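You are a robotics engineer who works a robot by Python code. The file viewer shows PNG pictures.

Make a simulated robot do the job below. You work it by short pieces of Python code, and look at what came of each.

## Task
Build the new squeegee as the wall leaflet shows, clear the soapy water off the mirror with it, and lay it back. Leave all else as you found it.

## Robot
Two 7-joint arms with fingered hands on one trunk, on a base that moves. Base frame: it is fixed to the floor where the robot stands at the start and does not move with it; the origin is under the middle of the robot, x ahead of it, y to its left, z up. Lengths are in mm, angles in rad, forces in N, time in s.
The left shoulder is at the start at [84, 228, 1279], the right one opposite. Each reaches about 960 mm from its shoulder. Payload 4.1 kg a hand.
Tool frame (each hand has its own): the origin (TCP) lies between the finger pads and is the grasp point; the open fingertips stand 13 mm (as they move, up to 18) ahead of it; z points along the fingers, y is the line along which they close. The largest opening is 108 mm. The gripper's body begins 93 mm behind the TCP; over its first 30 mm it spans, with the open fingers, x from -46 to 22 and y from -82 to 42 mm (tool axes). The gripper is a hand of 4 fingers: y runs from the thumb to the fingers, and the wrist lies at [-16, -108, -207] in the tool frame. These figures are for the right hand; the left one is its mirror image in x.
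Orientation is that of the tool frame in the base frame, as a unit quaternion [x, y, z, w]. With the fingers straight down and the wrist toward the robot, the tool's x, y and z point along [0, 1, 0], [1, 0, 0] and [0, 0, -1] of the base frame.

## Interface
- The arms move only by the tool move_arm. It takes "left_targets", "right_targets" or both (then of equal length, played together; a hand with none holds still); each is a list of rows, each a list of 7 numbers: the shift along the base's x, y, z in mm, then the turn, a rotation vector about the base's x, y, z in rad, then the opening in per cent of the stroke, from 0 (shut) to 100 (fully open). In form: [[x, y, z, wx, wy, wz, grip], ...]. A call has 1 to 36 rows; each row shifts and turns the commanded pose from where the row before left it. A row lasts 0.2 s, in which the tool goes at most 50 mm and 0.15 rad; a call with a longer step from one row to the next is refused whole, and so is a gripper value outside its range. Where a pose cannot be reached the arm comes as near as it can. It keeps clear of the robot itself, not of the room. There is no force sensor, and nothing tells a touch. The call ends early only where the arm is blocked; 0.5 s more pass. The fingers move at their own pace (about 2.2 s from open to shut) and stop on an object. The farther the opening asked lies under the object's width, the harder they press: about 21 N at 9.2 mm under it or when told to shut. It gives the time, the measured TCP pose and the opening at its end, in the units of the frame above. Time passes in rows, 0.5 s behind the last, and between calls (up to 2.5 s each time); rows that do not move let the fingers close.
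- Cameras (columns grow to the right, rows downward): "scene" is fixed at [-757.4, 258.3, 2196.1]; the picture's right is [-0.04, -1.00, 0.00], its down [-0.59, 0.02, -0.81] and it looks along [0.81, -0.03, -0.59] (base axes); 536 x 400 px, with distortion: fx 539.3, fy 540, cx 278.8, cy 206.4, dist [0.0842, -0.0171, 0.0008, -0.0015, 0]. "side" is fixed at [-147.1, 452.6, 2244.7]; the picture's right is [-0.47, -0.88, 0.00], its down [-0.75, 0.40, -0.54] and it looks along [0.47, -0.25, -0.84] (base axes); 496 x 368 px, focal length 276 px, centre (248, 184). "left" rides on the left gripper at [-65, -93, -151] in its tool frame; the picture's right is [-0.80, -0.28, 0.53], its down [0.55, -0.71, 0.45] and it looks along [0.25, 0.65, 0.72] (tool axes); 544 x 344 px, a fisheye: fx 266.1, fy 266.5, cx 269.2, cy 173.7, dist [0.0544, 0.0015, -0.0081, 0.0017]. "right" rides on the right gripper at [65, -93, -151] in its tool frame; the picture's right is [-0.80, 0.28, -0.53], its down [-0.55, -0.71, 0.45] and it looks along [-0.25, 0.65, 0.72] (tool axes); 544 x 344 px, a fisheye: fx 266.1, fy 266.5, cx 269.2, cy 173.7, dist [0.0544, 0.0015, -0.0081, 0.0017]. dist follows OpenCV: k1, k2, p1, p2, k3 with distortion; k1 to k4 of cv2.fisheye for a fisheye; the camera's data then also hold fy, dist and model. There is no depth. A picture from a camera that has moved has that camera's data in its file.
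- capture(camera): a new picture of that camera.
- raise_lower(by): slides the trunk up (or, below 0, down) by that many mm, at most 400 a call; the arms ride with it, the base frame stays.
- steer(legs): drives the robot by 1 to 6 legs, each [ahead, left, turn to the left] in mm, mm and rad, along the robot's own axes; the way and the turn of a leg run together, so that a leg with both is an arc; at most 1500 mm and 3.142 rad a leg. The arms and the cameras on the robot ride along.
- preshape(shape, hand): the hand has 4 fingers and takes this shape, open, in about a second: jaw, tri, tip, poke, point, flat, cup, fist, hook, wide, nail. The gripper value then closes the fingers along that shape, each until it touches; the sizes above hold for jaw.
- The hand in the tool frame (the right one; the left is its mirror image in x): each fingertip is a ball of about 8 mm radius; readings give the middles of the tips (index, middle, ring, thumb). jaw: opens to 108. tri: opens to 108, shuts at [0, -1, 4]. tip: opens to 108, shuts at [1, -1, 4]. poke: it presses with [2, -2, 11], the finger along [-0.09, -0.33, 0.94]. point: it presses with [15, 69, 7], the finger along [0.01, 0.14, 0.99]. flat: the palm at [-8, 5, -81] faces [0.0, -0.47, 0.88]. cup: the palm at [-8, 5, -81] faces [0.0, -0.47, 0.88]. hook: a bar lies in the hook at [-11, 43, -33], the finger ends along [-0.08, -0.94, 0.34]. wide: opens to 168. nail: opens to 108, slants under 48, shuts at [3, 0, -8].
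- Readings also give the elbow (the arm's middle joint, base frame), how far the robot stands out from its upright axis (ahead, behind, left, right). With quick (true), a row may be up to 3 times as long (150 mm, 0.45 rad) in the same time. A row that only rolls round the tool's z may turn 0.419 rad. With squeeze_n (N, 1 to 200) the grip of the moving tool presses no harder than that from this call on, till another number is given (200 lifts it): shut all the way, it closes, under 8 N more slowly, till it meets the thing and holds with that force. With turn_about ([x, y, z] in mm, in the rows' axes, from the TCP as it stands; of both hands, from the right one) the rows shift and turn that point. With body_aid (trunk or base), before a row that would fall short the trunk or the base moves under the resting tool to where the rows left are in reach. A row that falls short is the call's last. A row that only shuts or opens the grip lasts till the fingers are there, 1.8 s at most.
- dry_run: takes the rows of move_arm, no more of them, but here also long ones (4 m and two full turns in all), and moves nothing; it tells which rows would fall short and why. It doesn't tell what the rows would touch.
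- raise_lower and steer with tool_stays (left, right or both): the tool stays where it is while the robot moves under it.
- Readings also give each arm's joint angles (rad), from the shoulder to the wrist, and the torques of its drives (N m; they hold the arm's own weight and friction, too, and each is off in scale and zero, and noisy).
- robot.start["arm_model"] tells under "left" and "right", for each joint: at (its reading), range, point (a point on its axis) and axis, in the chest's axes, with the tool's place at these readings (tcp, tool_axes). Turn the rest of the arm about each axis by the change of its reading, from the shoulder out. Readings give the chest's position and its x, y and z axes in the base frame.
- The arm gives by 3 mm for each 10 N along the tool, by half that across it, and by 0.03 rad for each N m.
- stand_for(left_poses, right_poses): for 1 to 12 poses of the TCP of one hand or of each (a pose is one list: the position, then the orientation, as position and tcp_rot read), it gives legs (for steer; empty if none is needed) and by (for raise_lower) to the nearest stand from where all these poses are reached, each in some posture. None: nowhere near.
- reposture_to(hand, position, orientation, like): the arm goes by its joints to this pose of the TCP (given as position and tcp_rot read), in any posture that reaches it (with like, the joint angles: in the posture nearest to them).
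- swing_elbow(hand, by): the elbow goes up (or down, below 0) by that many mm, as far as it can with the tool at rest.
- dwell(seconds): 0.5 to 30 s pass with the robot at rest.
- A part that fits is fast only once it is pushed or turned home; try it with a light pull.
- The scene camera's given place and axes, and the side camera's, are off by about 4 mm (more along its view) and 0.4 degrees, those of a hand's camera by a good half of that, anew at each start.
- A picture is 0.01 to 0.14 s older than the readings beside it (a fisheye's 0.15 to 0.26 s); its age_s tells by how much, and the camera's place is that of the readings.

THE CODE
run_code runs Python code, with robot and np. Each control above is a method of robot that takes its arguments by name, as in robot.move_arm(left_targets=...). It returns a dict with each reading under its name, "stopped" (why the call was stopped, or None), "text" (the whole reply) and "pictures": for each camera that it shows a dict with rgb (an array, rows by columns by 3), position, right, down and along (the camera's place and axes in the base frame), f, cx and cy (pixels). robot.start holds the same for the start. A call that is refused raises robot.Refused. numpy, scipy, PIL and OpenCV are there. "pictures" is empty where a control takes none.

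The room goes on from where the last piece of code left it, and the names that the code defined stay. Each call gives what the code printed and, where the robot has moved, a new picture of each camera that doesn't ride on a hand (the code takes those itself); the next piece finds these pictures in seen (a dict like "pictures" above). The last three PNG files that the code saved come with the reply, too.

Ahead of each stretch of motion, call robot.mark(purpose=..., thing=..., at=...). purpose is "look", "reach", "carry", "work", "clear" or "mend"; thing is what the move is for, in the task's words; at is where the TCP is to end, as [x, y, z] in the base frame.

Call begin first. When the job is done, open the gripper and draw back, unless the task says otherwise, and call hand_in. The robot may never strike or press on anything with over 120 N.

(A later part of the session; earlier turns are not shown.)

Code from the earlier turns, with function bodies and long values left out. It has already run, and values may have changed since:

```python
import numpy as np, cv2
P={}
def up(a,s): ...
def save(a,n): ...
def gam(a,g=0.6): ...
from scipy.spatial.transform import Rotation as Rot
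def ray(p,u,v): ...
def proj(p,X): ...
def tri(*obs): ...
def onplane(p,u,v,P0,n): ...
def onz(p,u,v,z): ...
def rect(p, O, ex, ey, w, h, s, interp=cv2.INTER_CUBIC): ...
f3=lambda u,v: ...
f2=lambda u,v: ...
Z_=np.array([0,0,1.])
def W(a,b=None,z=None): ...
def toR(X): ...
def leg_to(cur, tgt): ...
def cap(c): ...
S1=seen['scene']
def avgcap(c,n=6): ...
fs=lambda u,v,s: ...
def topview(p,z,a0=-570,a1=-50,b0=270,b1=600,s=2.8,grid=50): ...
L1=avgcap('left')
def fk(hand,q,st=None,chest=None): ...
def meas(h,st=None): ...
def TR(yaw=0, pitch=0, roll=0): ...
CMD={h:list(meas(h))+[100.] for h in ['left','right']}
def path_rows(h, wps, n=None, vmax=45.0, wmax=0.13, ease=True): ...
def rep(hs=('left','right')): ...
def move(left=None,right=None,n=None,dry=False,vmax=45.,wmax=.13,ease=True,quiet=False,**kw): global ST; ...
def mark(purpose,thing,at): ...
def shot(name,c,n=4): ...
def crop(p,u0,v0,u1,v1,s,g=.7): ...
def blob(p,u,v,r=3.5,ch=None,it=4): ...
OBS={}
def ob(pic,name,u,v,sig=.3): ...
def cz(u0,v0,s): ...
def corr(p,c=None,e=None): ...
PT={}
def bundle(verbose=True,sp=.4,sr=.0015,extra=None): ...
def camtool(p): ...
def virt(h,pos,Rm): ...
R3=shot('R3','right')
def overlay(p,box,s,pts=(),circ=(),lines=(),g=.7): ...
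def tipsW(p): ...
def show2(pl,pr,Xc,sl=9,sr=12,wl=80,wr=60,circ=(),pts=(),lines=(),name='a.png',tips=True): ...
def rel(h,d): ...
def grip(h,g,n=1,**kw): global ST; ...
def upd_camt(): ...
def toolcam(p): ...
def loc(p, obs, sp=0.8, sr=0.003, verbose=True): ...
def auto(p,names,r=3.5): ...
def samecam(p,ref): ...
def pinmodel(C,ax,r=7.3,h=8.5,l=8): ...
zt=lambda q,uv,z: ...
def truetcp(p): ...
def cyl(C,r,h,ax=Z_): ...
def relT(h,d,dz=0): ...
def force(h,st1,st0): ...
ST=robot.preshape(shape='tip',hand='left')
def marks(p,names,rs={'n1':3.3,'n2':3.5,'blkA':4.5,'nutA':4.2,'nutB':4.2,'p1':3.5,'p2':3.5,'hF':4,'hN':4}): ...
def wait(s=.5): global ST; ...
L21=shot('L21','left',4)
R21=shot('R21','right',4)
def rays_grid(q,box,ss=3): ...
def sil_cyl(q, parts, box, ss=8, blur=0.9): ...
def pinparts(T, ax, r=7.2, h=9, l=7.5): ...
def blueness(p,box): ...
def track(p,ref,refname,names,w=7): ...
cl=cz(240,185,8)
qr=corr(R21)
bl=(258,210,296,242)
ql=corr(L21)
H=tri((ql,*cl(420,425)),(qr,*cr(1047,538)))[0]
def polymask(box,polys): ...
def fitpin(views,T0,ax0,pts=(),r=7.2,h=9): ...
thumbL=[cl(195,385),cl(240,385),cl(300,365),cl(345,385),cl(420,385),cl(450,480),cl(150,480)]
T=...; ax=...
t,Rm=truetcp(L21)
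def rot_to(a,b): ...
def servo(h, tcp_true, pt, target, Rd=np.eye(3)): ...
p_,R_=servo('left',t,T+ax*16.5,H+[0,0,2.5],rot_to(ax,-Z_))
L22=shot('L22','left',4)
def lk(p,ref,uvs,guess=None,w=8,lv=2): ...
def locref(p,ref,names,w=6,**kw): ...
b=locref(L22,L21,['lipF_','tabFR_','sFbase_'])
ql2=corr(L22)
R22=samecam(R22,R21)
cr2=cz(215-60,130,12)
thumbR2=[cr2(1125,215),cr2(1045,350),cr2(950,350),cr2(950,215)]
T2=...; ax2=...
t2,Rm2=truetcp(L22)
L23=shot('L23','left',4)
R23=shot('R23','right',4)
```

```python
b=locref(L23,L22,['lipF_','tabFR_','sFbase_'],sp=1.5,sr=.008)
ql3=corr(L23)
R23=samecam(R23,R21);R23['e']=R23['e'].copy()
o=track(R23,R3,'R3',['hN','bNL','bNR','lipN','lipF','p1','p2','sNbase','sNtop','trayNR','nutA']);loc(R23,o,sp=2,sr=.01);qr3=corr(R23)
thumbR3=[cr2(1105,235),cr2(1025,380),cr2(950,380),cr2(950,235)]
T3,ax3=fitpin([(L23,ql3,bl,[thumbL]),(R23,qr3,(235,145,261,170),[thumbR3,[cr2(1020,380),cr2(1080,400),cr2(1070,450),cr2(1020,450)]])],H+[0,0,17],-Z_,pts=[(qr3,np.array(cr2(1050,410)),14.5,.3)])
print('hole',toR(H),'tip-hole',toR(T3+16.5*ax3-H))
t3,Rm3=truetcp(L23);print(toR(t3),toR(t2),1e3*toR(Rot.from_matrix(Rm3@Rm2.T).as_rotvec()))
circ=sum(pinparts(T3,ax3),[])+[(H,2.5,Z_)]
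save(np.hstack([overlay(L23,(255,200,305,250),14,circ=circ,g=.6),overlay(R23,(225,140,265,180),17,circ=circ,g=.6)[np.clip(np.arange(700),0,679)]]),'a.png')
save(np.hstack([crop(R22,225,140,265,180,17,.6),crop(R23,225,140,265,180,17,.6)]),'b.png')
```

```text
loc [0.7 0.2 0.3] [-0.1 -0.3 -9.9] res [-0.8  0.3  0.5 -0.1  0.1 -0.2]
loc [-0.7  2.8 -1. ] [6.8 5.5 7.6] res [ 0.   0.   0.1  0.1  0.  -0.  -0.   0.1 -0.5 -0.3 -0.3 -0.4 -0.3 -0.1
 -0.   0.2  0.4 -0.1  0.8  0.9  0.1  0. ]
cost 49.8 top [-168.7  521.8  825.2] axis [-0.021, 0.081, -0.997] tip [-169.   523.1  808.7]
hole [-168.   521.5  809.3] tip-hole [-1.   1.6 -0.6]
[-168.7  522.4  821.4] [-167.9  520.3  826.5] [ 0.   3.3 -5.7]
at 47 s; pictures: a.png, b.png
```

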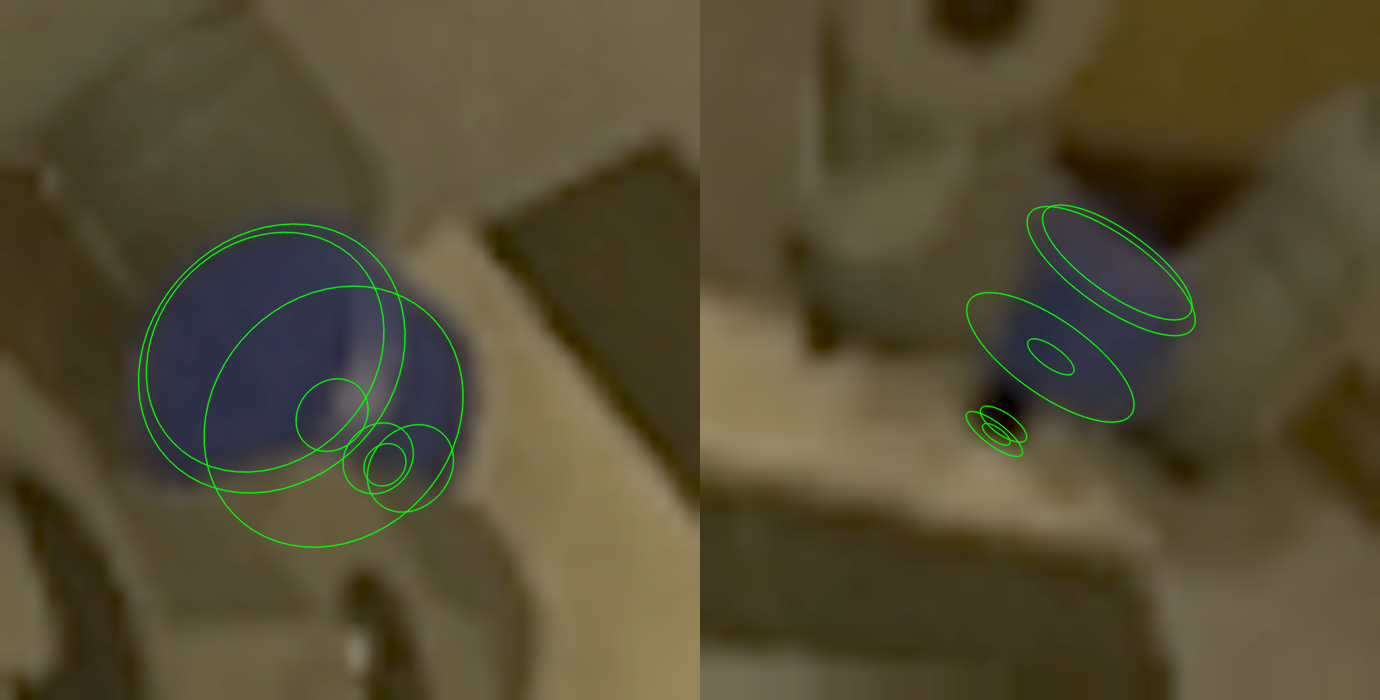

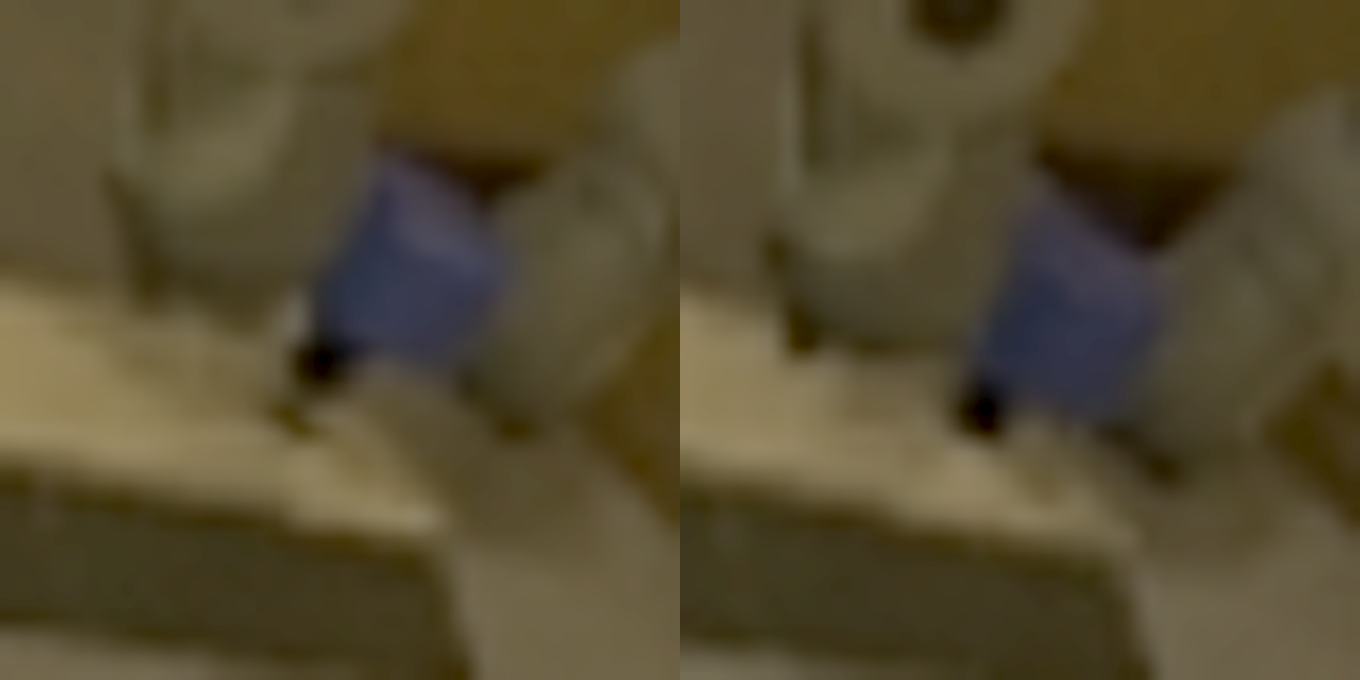

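```python
move([(rel('left',[0,0,3.8]),None,0)],n=2);wait(.5)
L24=shot('L24','left',6);R24=shot('R24','right',6)
print('F',force('left',L24['st'],L22['st']))
b=locref(L24,L22,['lipF_','tabFR_','sFbase_'],sp=1.5,sr=.004)
ql4=corr(L24)
R24=samecam(R24,R21)
o=track(R24,R21,'R3',['hN','bNL','bNR','lipN','lipF','p1','p2','sNbase','sNtop','trayNR','nutA']);print({k:np.round(np.array(v)-OBS[('R3',k)][:2],2).tolist() for k,v in o.items()})
t4,Rm4=truetcp(L24);print(toR(t4),toR(t2),1e3*toR(Rot.from_matrix(Rm4@Rm2.T).as_rotvec()))
save(np.vstack([np.hstack([crop(p,255,200,315,250,8,.6) for p in (L22,L23,L24)]),np.hstack([crop(p,225,140,265,185,12,.6) for p in (R22,R23,R24)])]),'a.png')
```

```text
rows 2 clock 47.4
left pos [-168.8  523.1  823.8] err [-0.   0.8  1.5] rot err mrad [-0.4 -0.6  1.5] gap 9.5 elbow [-529.2  309.4 1168.9] q [1.36, 0.284, -1.854, 1.421, 0.492, -0.813, 1.861]
   tips [[-1.1, 11.1, 4.9], [8.5, -4.2, -59.1], [27.6, -5.8, -66.8], [-0.6, -16.7, 3.6]] tq [22.49, 4.66, 7.82, -0.39, -0.83, 0.01, 0.08]
F [-0.1  0.   1.2]
loc [0.6 1.7 0.3] [-1.   1.2 -7.9] res [-0.5  0.1  0.9 -0.   0.  -0.1]
{'hN': [-2.28, -0.51], 'bNL': [-2.32, -0.53], 'bNR': [-2.47, -0.61], 'lipN': [-2.85, -0.53], 'lipF': [-0.46, 0.15], 'p1': [0.03, 0.02], 'p2': [0.02, 0.04], 'sNbase': [-1.79, -0.23], 'sNtop': [-1.53, -0.49], 'trayNR': [0.01, -0.0], 'nutA': [0.13, 0.07]}
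[-168.8  522.7  821.9] [-167.9  520.3  826.5] [-3.2 -2.  -5.4]
at 48 s; pictures: scene, side, a.png
```

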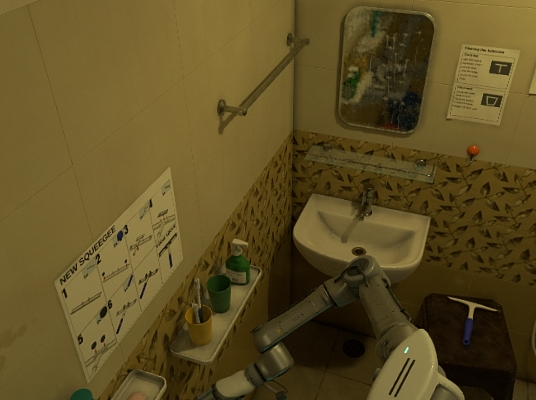

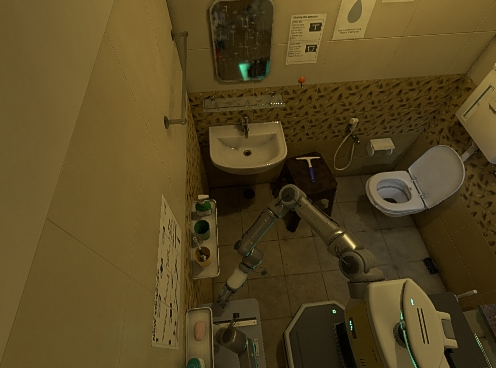

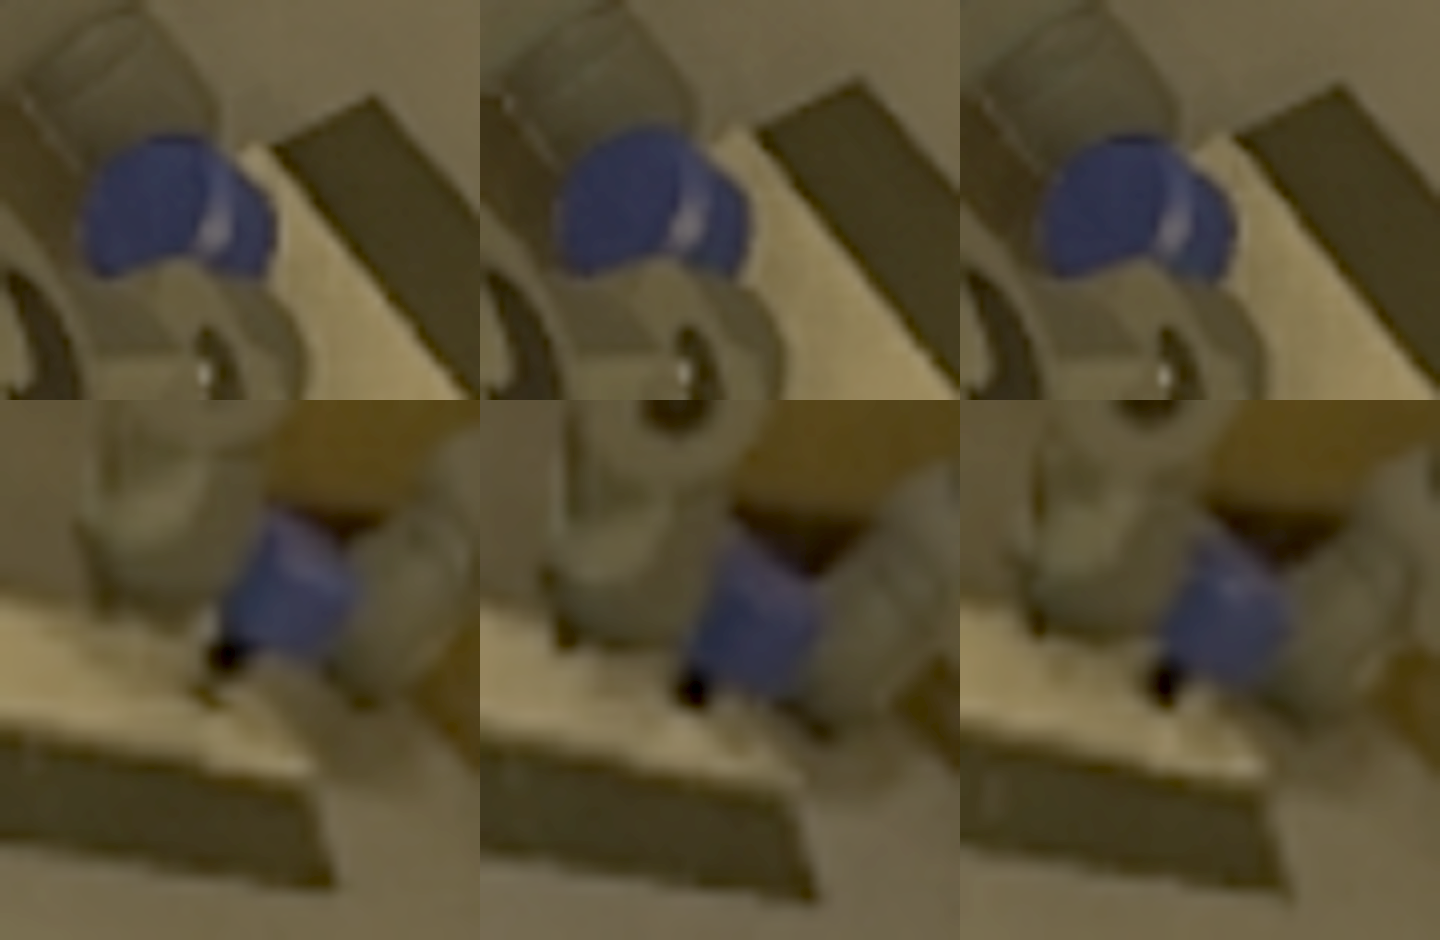

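```python
grip('left',0,squeeze_n=10)
move([(rel('left',[0,0.4,-7.5]),None,0)],vmax=2);wait(.5)
L25=shot('L25','left',4);R25=shot('R25','right',4)
print('F',force('left',L25['st'],L22['st']))
save(np.vstack([np.hstack([crop(p,255,200,315,250,8,.6) for p in (L23,L24,L25)]),np.hstack([crop(p,225,140,265,185,12,.6) for p in (R23,R24,R25)])]),'a.png')
```

```text
left pos [-169.   522.2  822.9] err [-0.3 -0.1  0.6] rot err mrad [-0.4 -0.6  1.5] gap 10.3 elbow [-530.8  310.6 1166.3] q [1.358, 0.286, -1.852, 1.424, 0.489, -0.817, 1.864]
   tips [[-1.9, 10.2, 4.2], [8.4, -3.3, -61.2], [27.1, -5.3, -68.4], [-0.6, -16.7, 3.6]] tq [23.25, 4.52, 7.81, -0.4, -0.78, 0.04, 0.06]
rows 5 clock 49.8
left pos [-169.1  521.6  822.5] err [-0.4 -1.   7.7] rot err mrad [-0.4  1.4 -1. ] gap 9.4 elbow [-528.3  310.1 1170. ] q [1.367, 0.281, -1.868, 1.414, 0.499, -0.801, 1.869]
   tips [[-2.3, 11.0, 3.8], [9.0, -3.6, -63.5], [26.5, -5.1, -69.7], [0.2, -15.5, 3.0]] tq [16.17, 1.82, 3.37, 0.13, 0.43, 0.3, -0.01]
F [-3.2 -1.6 14.7]
at 50 s; pictures: scene, side, a.png
```

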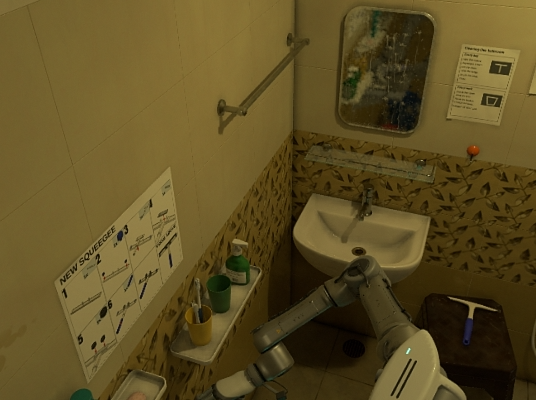

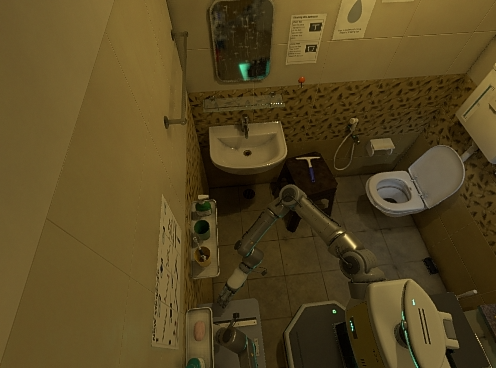

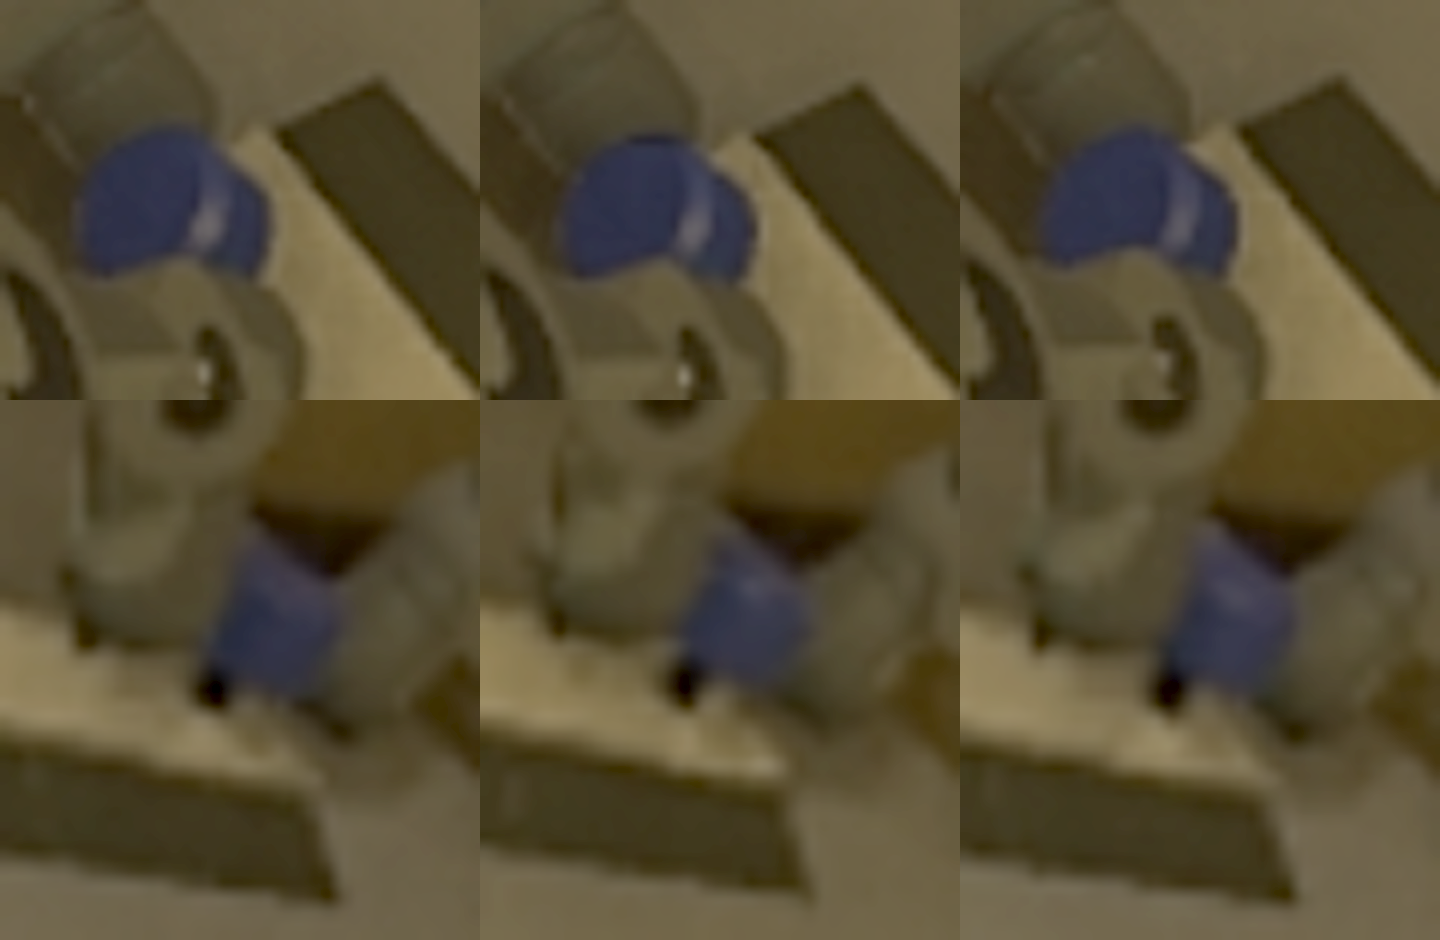

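```python
mark('mend','second blue pin into the bar',CMD['left'][0]+[0,0,12])
move([(rel('left',[0,0,12]),None,0)],vmax=6,squeeze_n=5);wait(.5)
L26=shot('L26','left',4);R26=shot('R26','right',4)
def armov(p,st,hands,box,s):
    lines=[];pts=[]
    for h in hands:
        t,Rt,P_,ax=fk(h,st[h+'_joint angles'],st);pts+=list(P_)+[t]
        lines+=[(P_[i],P_[i+1]) for i in range(6)]+[(P_[5]-ax[5]*120,P_[5]+ax[5]*0),(P_[6],t)]
        print(h,toR(P_[3:]).round().tolist(),'ax5',toR(ax[4]).round(2).tolist(),'ax6',toR(ax[5]).round(2).tolist(),'ax7',toR(ax[6]).round(2).tolist())
    return overlay(p,box,s,pts=pts,lines=lines,g=.55)
Dn=cap('side');Sn=cap('scene')
save(armov(Dn,ST,['left','right'],(170,220,320,368),8),'a.png')
save(np.hstack([armov(P['side'],robot.start,['left'],(190,90,310,210),6),armov(P['scene'],robot.start,['left'],(250,90,370,210),6)]),'b.png')
save(np.hstack([armov(P['side'],robot.start,['right'],(310,50,430,170),6),armov(S1,L1['st'] if 'st' in L1 else dict(robot.start,**{'chest position':[-331.4,-21.5,1242.8],'chest axes':[[0.3675,0.93,-0.003],[-0.93,0.3675,0.0005],[0.0015,0.0026,1.0]]}),['right'],(230,150,350,270),6)]),'c.png')
```

```text
rows 2 clock 51.2
left pos [-169.2  522.6  825.5] err [-0.4 -0.1 -1.3] rot err mrad [-0.3 -0.6 -1. ] gap 8.0 elbow [-533.9  310.2 1171.8] q [1.37, 0.29, -1.861, 1.431, 0.497, -0.813, 1.869]
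   tips [[-0.3, 11.6, 4.6], [9.0, -3.6, -63.5], [26.9, -5.2, -70.7], [0.0, -16.0, 3.9]] tq [23.13, 5.14, 8.42, -0.8, -0.98, -0.01, 0.13]
left [[-530.0, 312.0, 1174.0], [-449.0, 352.0, 1110.0], [-240.0, 412.0, 1024.0], [-226.0, 446.0, 983.0]] ax5 [-0.82, -0.08, 0.57] ax6 [-0.4, -0.64, -0.66] ax7 [-0.26, -0.61, 0.75]
right [[278.0, 101.0, 1169.0], [248.0, 187.0, 1109.0], [103.0, 293.0, 959.0], [67.0, 329.0, 937.0]] ax5 [-0.54, 0.68, -0.5] ax6 [-0.37, -0.72, -0.59] ax7 [-0.65, 0.65, -0.39]
left [[68.0, 508.0, 1547.0], [156.0, 441.0, 1544.0], [344.0, 303.0, 1534.0], [374.0, 315.0, 1490.0]] ax5 [-0.64, 0.74, 0.22] ax6 [-0.69, -0.41, -0.6] ax7 [-0.56, -0.23, 0.8]
left [[68.0, 508.0, 1547.0], [156.0, 441.0, 1544.0], [344.0, 303.0, 1534.0], [374.0, 315.0, 1490.0]] ax5 [-0.64, 0.74, 0.22] ax6 [-0.69, -0.41, -0.6] ax7 [-0.56, -0.23, 0.8]
right [[439.0, -442.0, 1354.0], [476.0, -379.0, 1437.0], [452.0, -180.0, 1557.0], [482.0, -167.0, 1513.0]] ax5 [0.12, 0.75, 0.65] ax6 [-0.78, 0.48, -0.4] ax7 [0.56, 0.23, -0.8]
right [[274.0, 96.0, 1354.0], [228.0, 153.0, 1437.0], [35.0, 204.0, 1557.0], [34.0, 237.0, 1513.0]] ax5 [-0.65, 0.39, 0.65] ax6 [-0.73, -0.55, -0.4] ax7 [-0.01, 0.6, -0.8]
at 52 s; pictures: scene, side, a.png, b.png, c.png
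```

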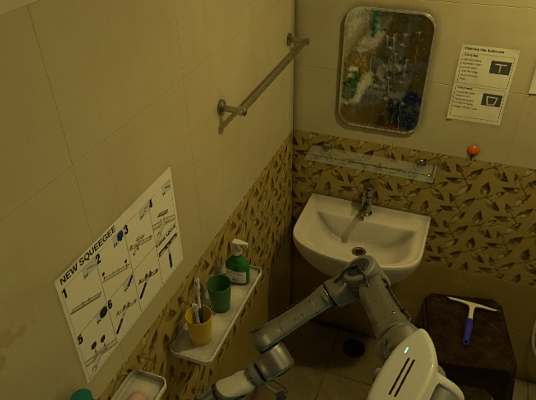

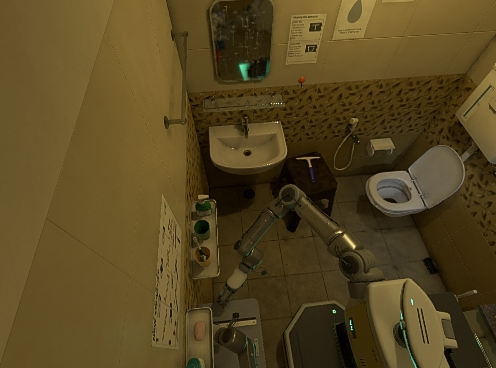

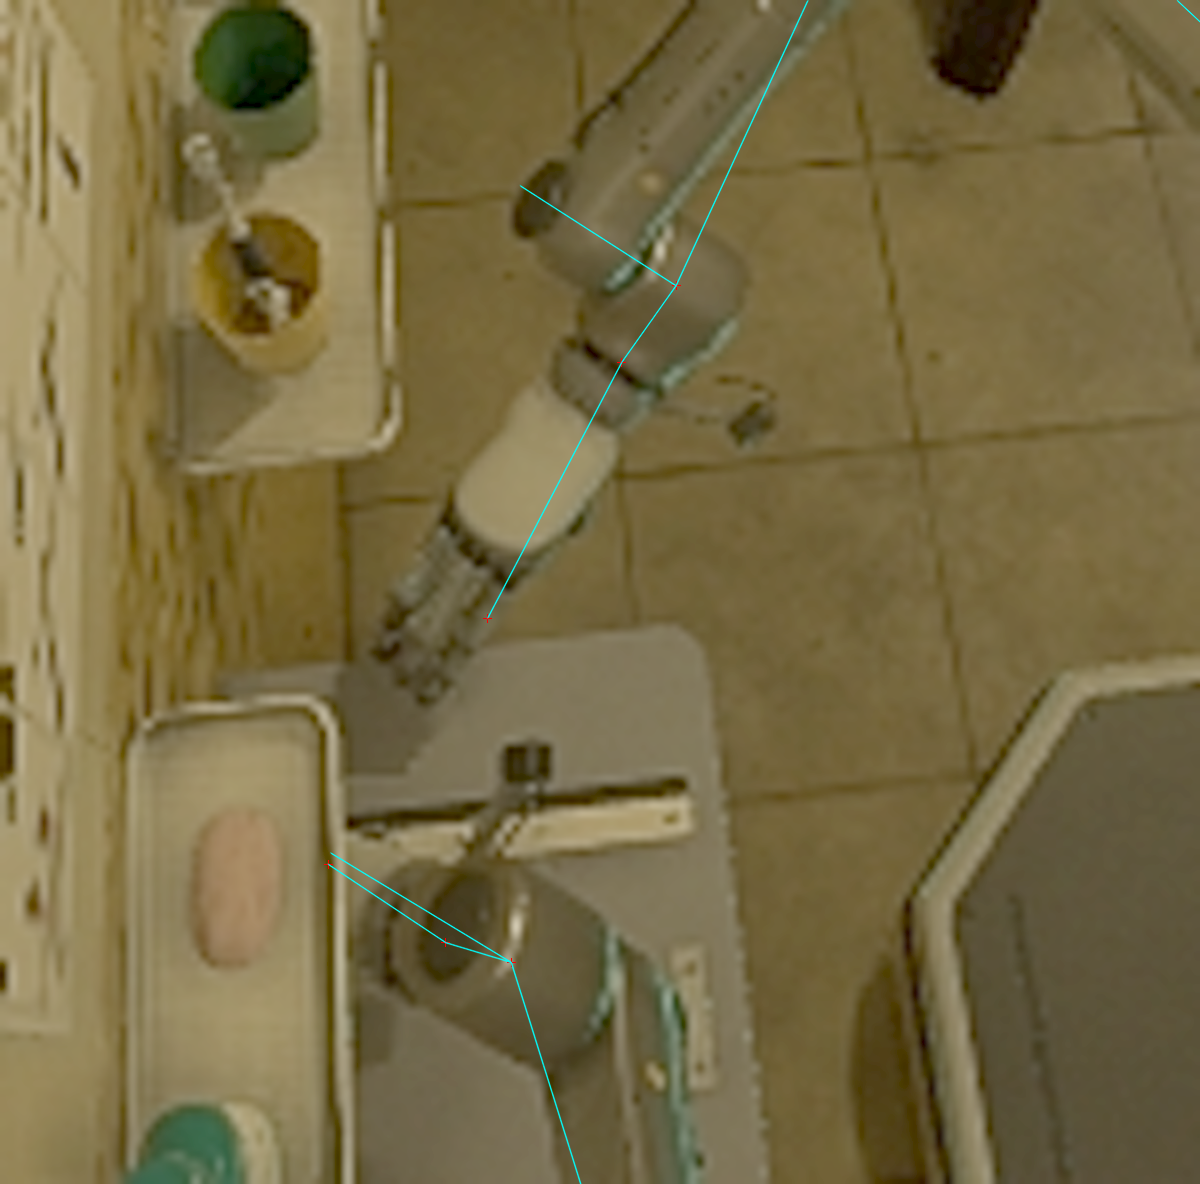

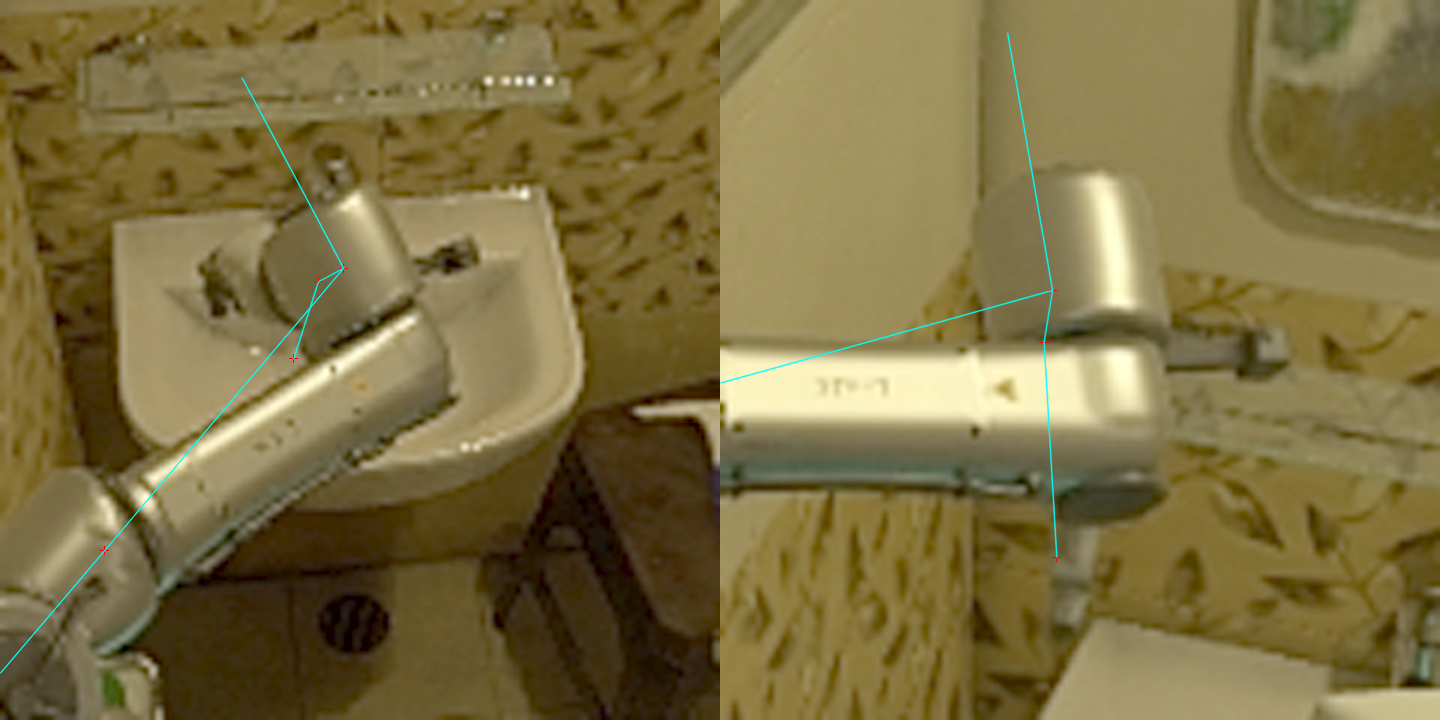

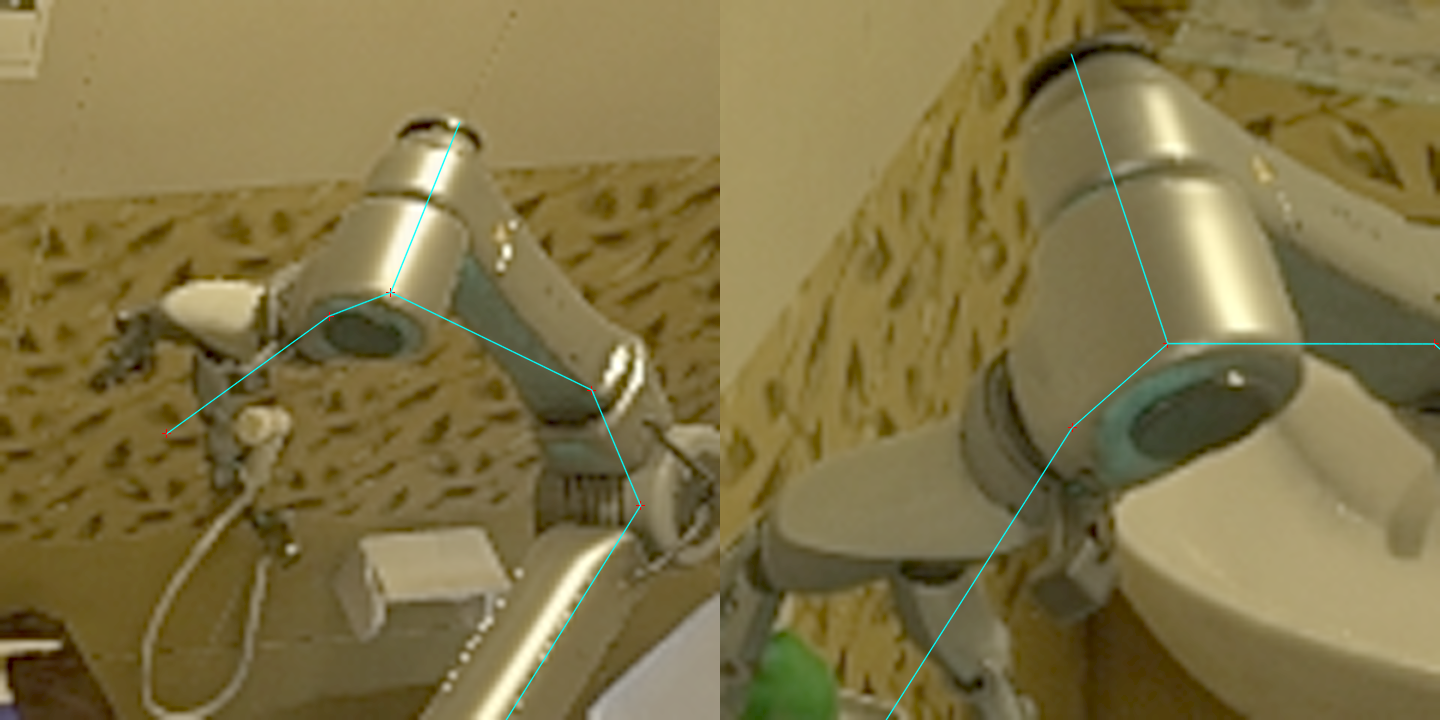

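```python
Rz=lambda d:Rot.from_rotvec(Z_*np.radians(d)).as_matrix()
Rc=CMD['left'][1]
wp=[(W(-175,505,856),Rc,0),(W(-175,350,856),Rz(-45)@Rc,0),(W(-167,321.6,836),Rz(-50)@Rc,0)]
move(wp,dry=True)
mark('carry','second blue pin',W(-167,321.6,820))
move(wp,vmax=36);wait(.5)
L27=shot('L27','left',6);R27=shot('R27','right',6)
save(np.hstack([crop(L27,240,185,330,275,8,.6),crop(R27,50,65,130,145,9,.6)]),'a.png')
save(up(gam(L27['rgb']),2.5),'b.png')
```

```text
10 rows; every row is in reach
left fingertips at the last pose, as now bent (base frame): [[-21.0, 359.0, 832.0], [-41.0, 376.0, 896.0], [-44.0, 395.0, 901.0], [-48.0, 359.0, 831.0]]
rows 10 clock 54.4
left pos [-165.3  320.   836.3] err [ 1.7 -1.6  0.3] rot err mrad [-3.9 -2.9 -1.3] gap 9.2 elbow [-590.   313.3 1205.5] q [1.415, 0.457, -1.991, 1.878, 0.218, -0.447, 1.539]
   tips [[-0.3, 11.6, 4.6], [8.5, -3.4, -61.4], [27.2, -4.7, -69.2], [0.2, -15.7, 3.0]] tq [20.76, 4.81, 7.97, 1.07, -0.56, 0.36, 0.04]
at 55 s; pictures: scene, side, a.png, b.png
```

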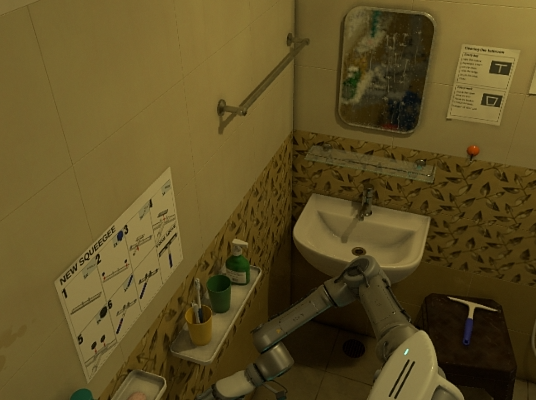

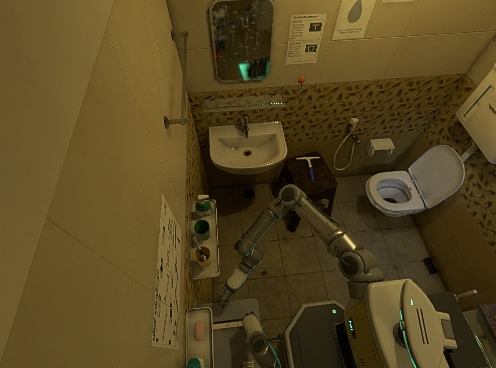

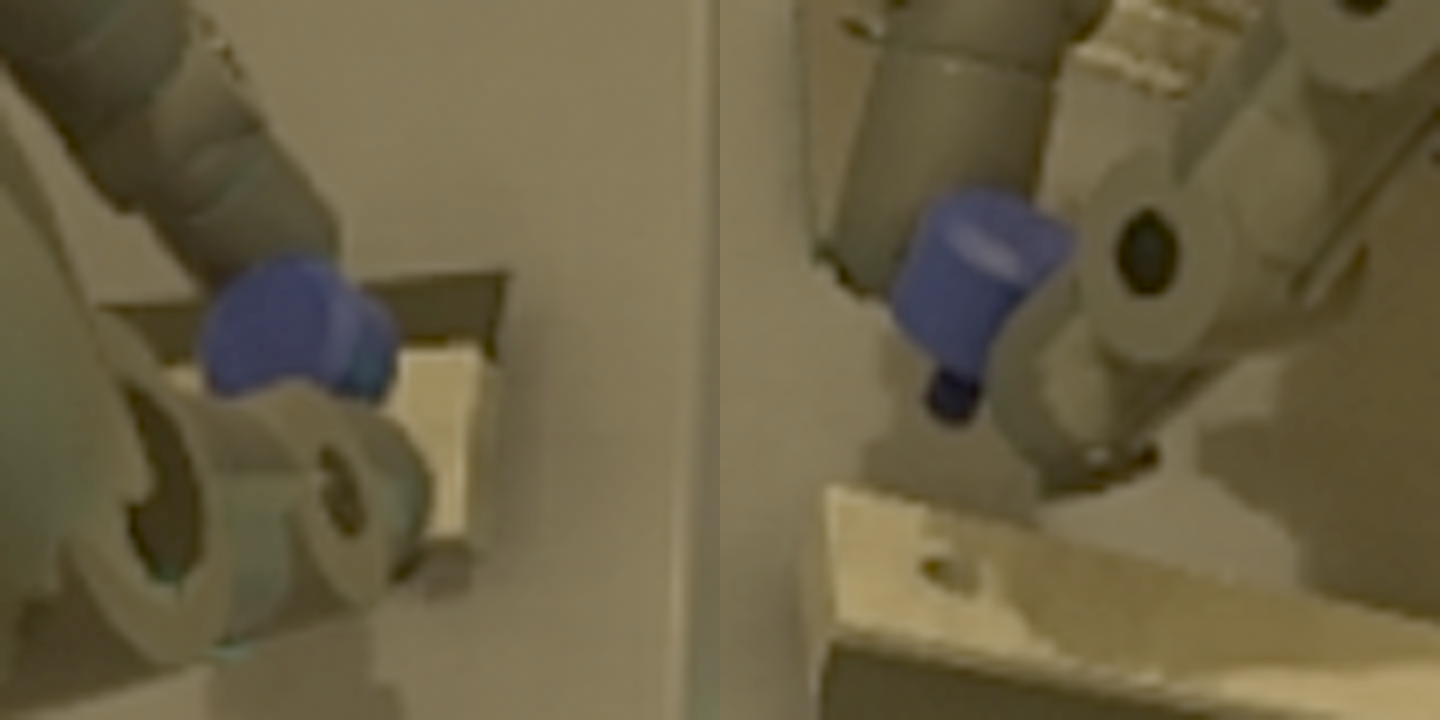

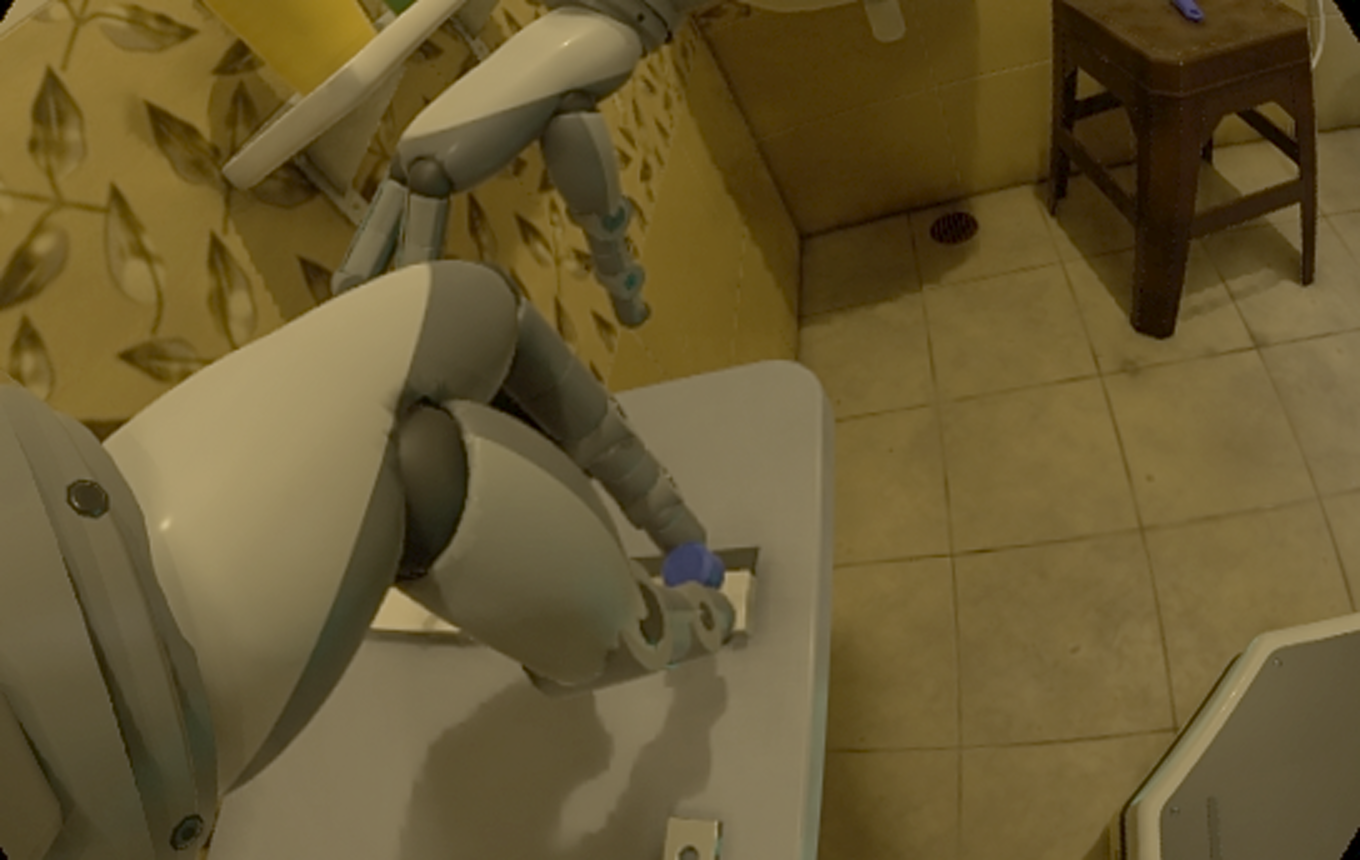

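```python
cl=cz(240,185,8);cr=cz(50-80,65,9)
R27=samecam(R27,R21)
o=track(R27,R3,'R3',['lipN','lipF','sNbase','sNtop','sFtop','sFbase','hF']);o.update({'hN':cr(950,572),'bNL':cr(826,485),'bNR':cr(836,640)})
print({k:np.round(np.array(v)-OBS[('R3',k)][:2],2).tolist() for k,v in o.items()})
loc(R27,o,sp=2.5,sr=.008);qr=corr(R27)
loc(L27,{'bNR':cl(478,345),'bNL':cl(463,536),'lipN':cl(508,270)},sp=2.5,sr=.003);ql=corr(L27)
H=onz(qr,*cr(950,572),PT['hN'][2]);print(toR(H),toR(PT['hN']))
idx=[cr(1085,215),cr(1050,275),cr(1000,315),cr(975,380),cr(990,450),cr(1150,450),cr(1150,215)]
shank=[cr(915,360),cr(990,375),cr(980,440),cr(910,430)]
T,ax=fitpin([(L27,ql,bl,[thumbL]),(R27,qr,(62,80,96,114),[idx,shank])],H+[0,0,29],-Z_,pts=[(qr,np.array(cr(952,398)),14,.15)])
print('tip-hole',toR(T+16.5*ax-H))
circ=sum(pinparts(T,ax),[])+[(H,2.5,Z_)]
save(np.hstack([overlay(L27,(255,200,315,260),12,circ=circ,pts=[PT['bNL'],PT['bNR'],PT['lipN']],g=.6),overlay(R27,(52,80,112,140),12,circ=circ,pts=[PT['bNL'],PT['bNR'],PT['lipN']],g=.6)]),'a.png')
t,Rm=truetcp(L27);print('tcp',toR(t),'pin top in tool',Rm.T@(T-t),(Rm.T@ax).round(3).tolist())
```

```text
{'lipN': [-1.28, -0.65], 'lipF': [-0.37, 0.2], 'sNbase': [-0.45, 0.06], 'sNtop': [-0.28, -0.17], 'sFtop': [-0.5, 0.58], 'sFbase': [-0.49, 0.19], 'hF': [0.03, 0.57], 'hN': [-0.89, -0.89], 'bNL': [-0.52, -0.56], 'bNR': [-0.84, 1.1]}
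loc [-0.3  2.2 -0.2] [ 4.3 -2.7  2.5] res [ 0.4  0.1  0.2  0.4 -0.1 -0.1 -0.1  0.2  0.2 -0.3 -0.1  0.1 -0.2 -0.3
  0.1  0.3 -0.1 -0.  -0.1 -1.7]
loc [ 0.8 -2.   0.3] [-0.2  0.2 -1. ] res [ 0.1  0.2 -0.6 -0.   0.3 -0.2]
[-167.4  323.2  807.8] [-167.   323.2  807.8]
cost 123.0 top [-168.1  318.5  838.2] axis [0.047, -0.032, -0.998] tip [-167.3  318.   821.7]
tip-hole [ 0.1 -5.3 13.9]
tcp [-167.5  318.9  835.7] pin top in tool [-0.5 -0.5 -2.5] [0.079, -0.038, 0.996]
at 55 s; pictures: a.png
```

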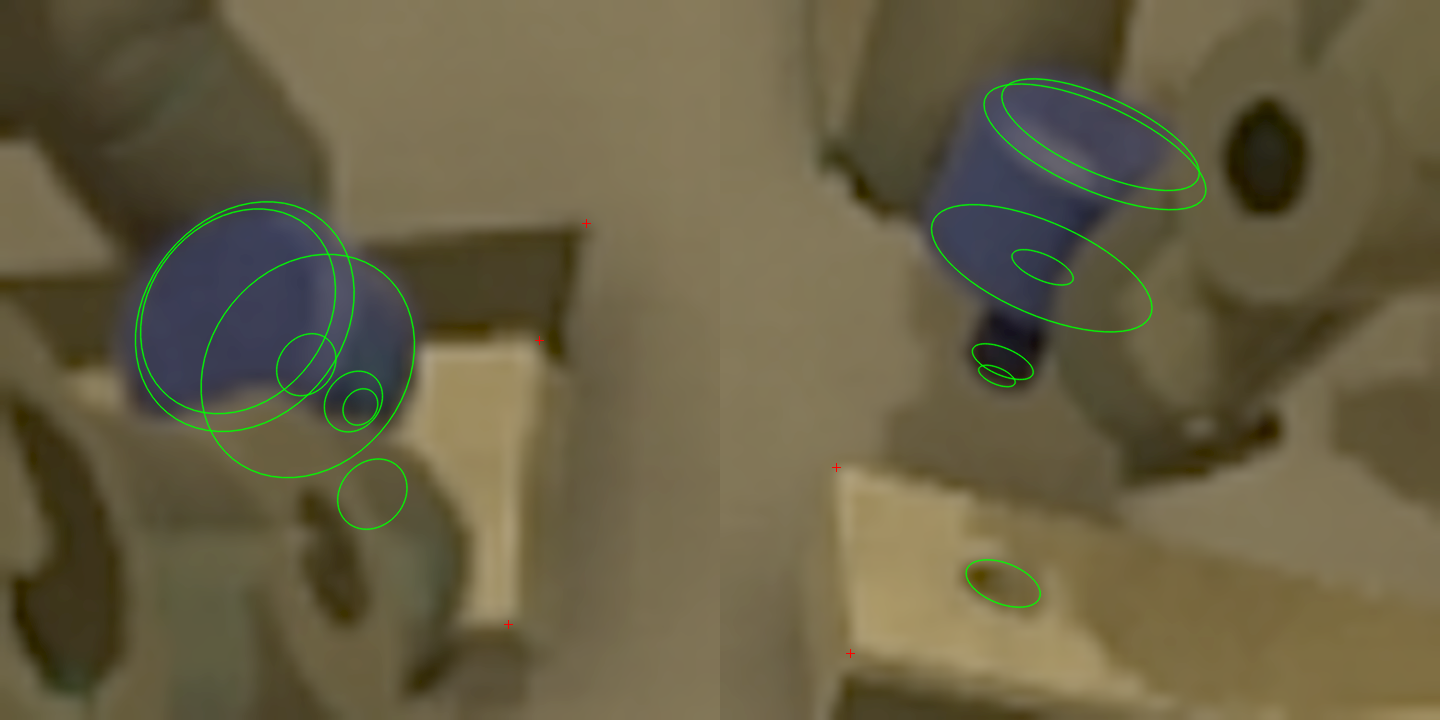

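```python
p_,R_=servo('left',t,T+ax*17.2,H+[0,0,2.2],rot_to(ax,-Z_))
move([(p_+[0,0,5],R_,0),(p_,R_,0)],n=3);wait(.5)
L28=shot('L28','left',6);R28=shot('R28','right',6)
R28=samecam(R28,R27);qr=corr(R28)
save(np.hstack([crop(L28,240,185,330,275,8,.6),overlay(R28,(52,90,112,150),12,lines=[(H,H+[0,0,22])],g=.6)]),'a.png')
```

```text
rows 3 clock 56.0
left pos [-167.6  325.9  825. ] err [-1.2 -0.5 -0. ] rot err mrad [ 0.3 -1.5  1.5] gap 9.2 elbow [-576.   316.5 1205.7] q [1.435, 0.421, -2.021, 1.855, 0.239, -0.487, 1.529]
   tips [[-0.3, 11.6, 4.6], [8.5, -3.4, -61.4], [27.2, -4.7, -69.2], [0.2, -15.7, 3.0]] tq [21.06, 4.65, 8.15, 0.97, -0.63, 0.25, 0.07]
at 56 s; pictures: scene, side, a.png
```

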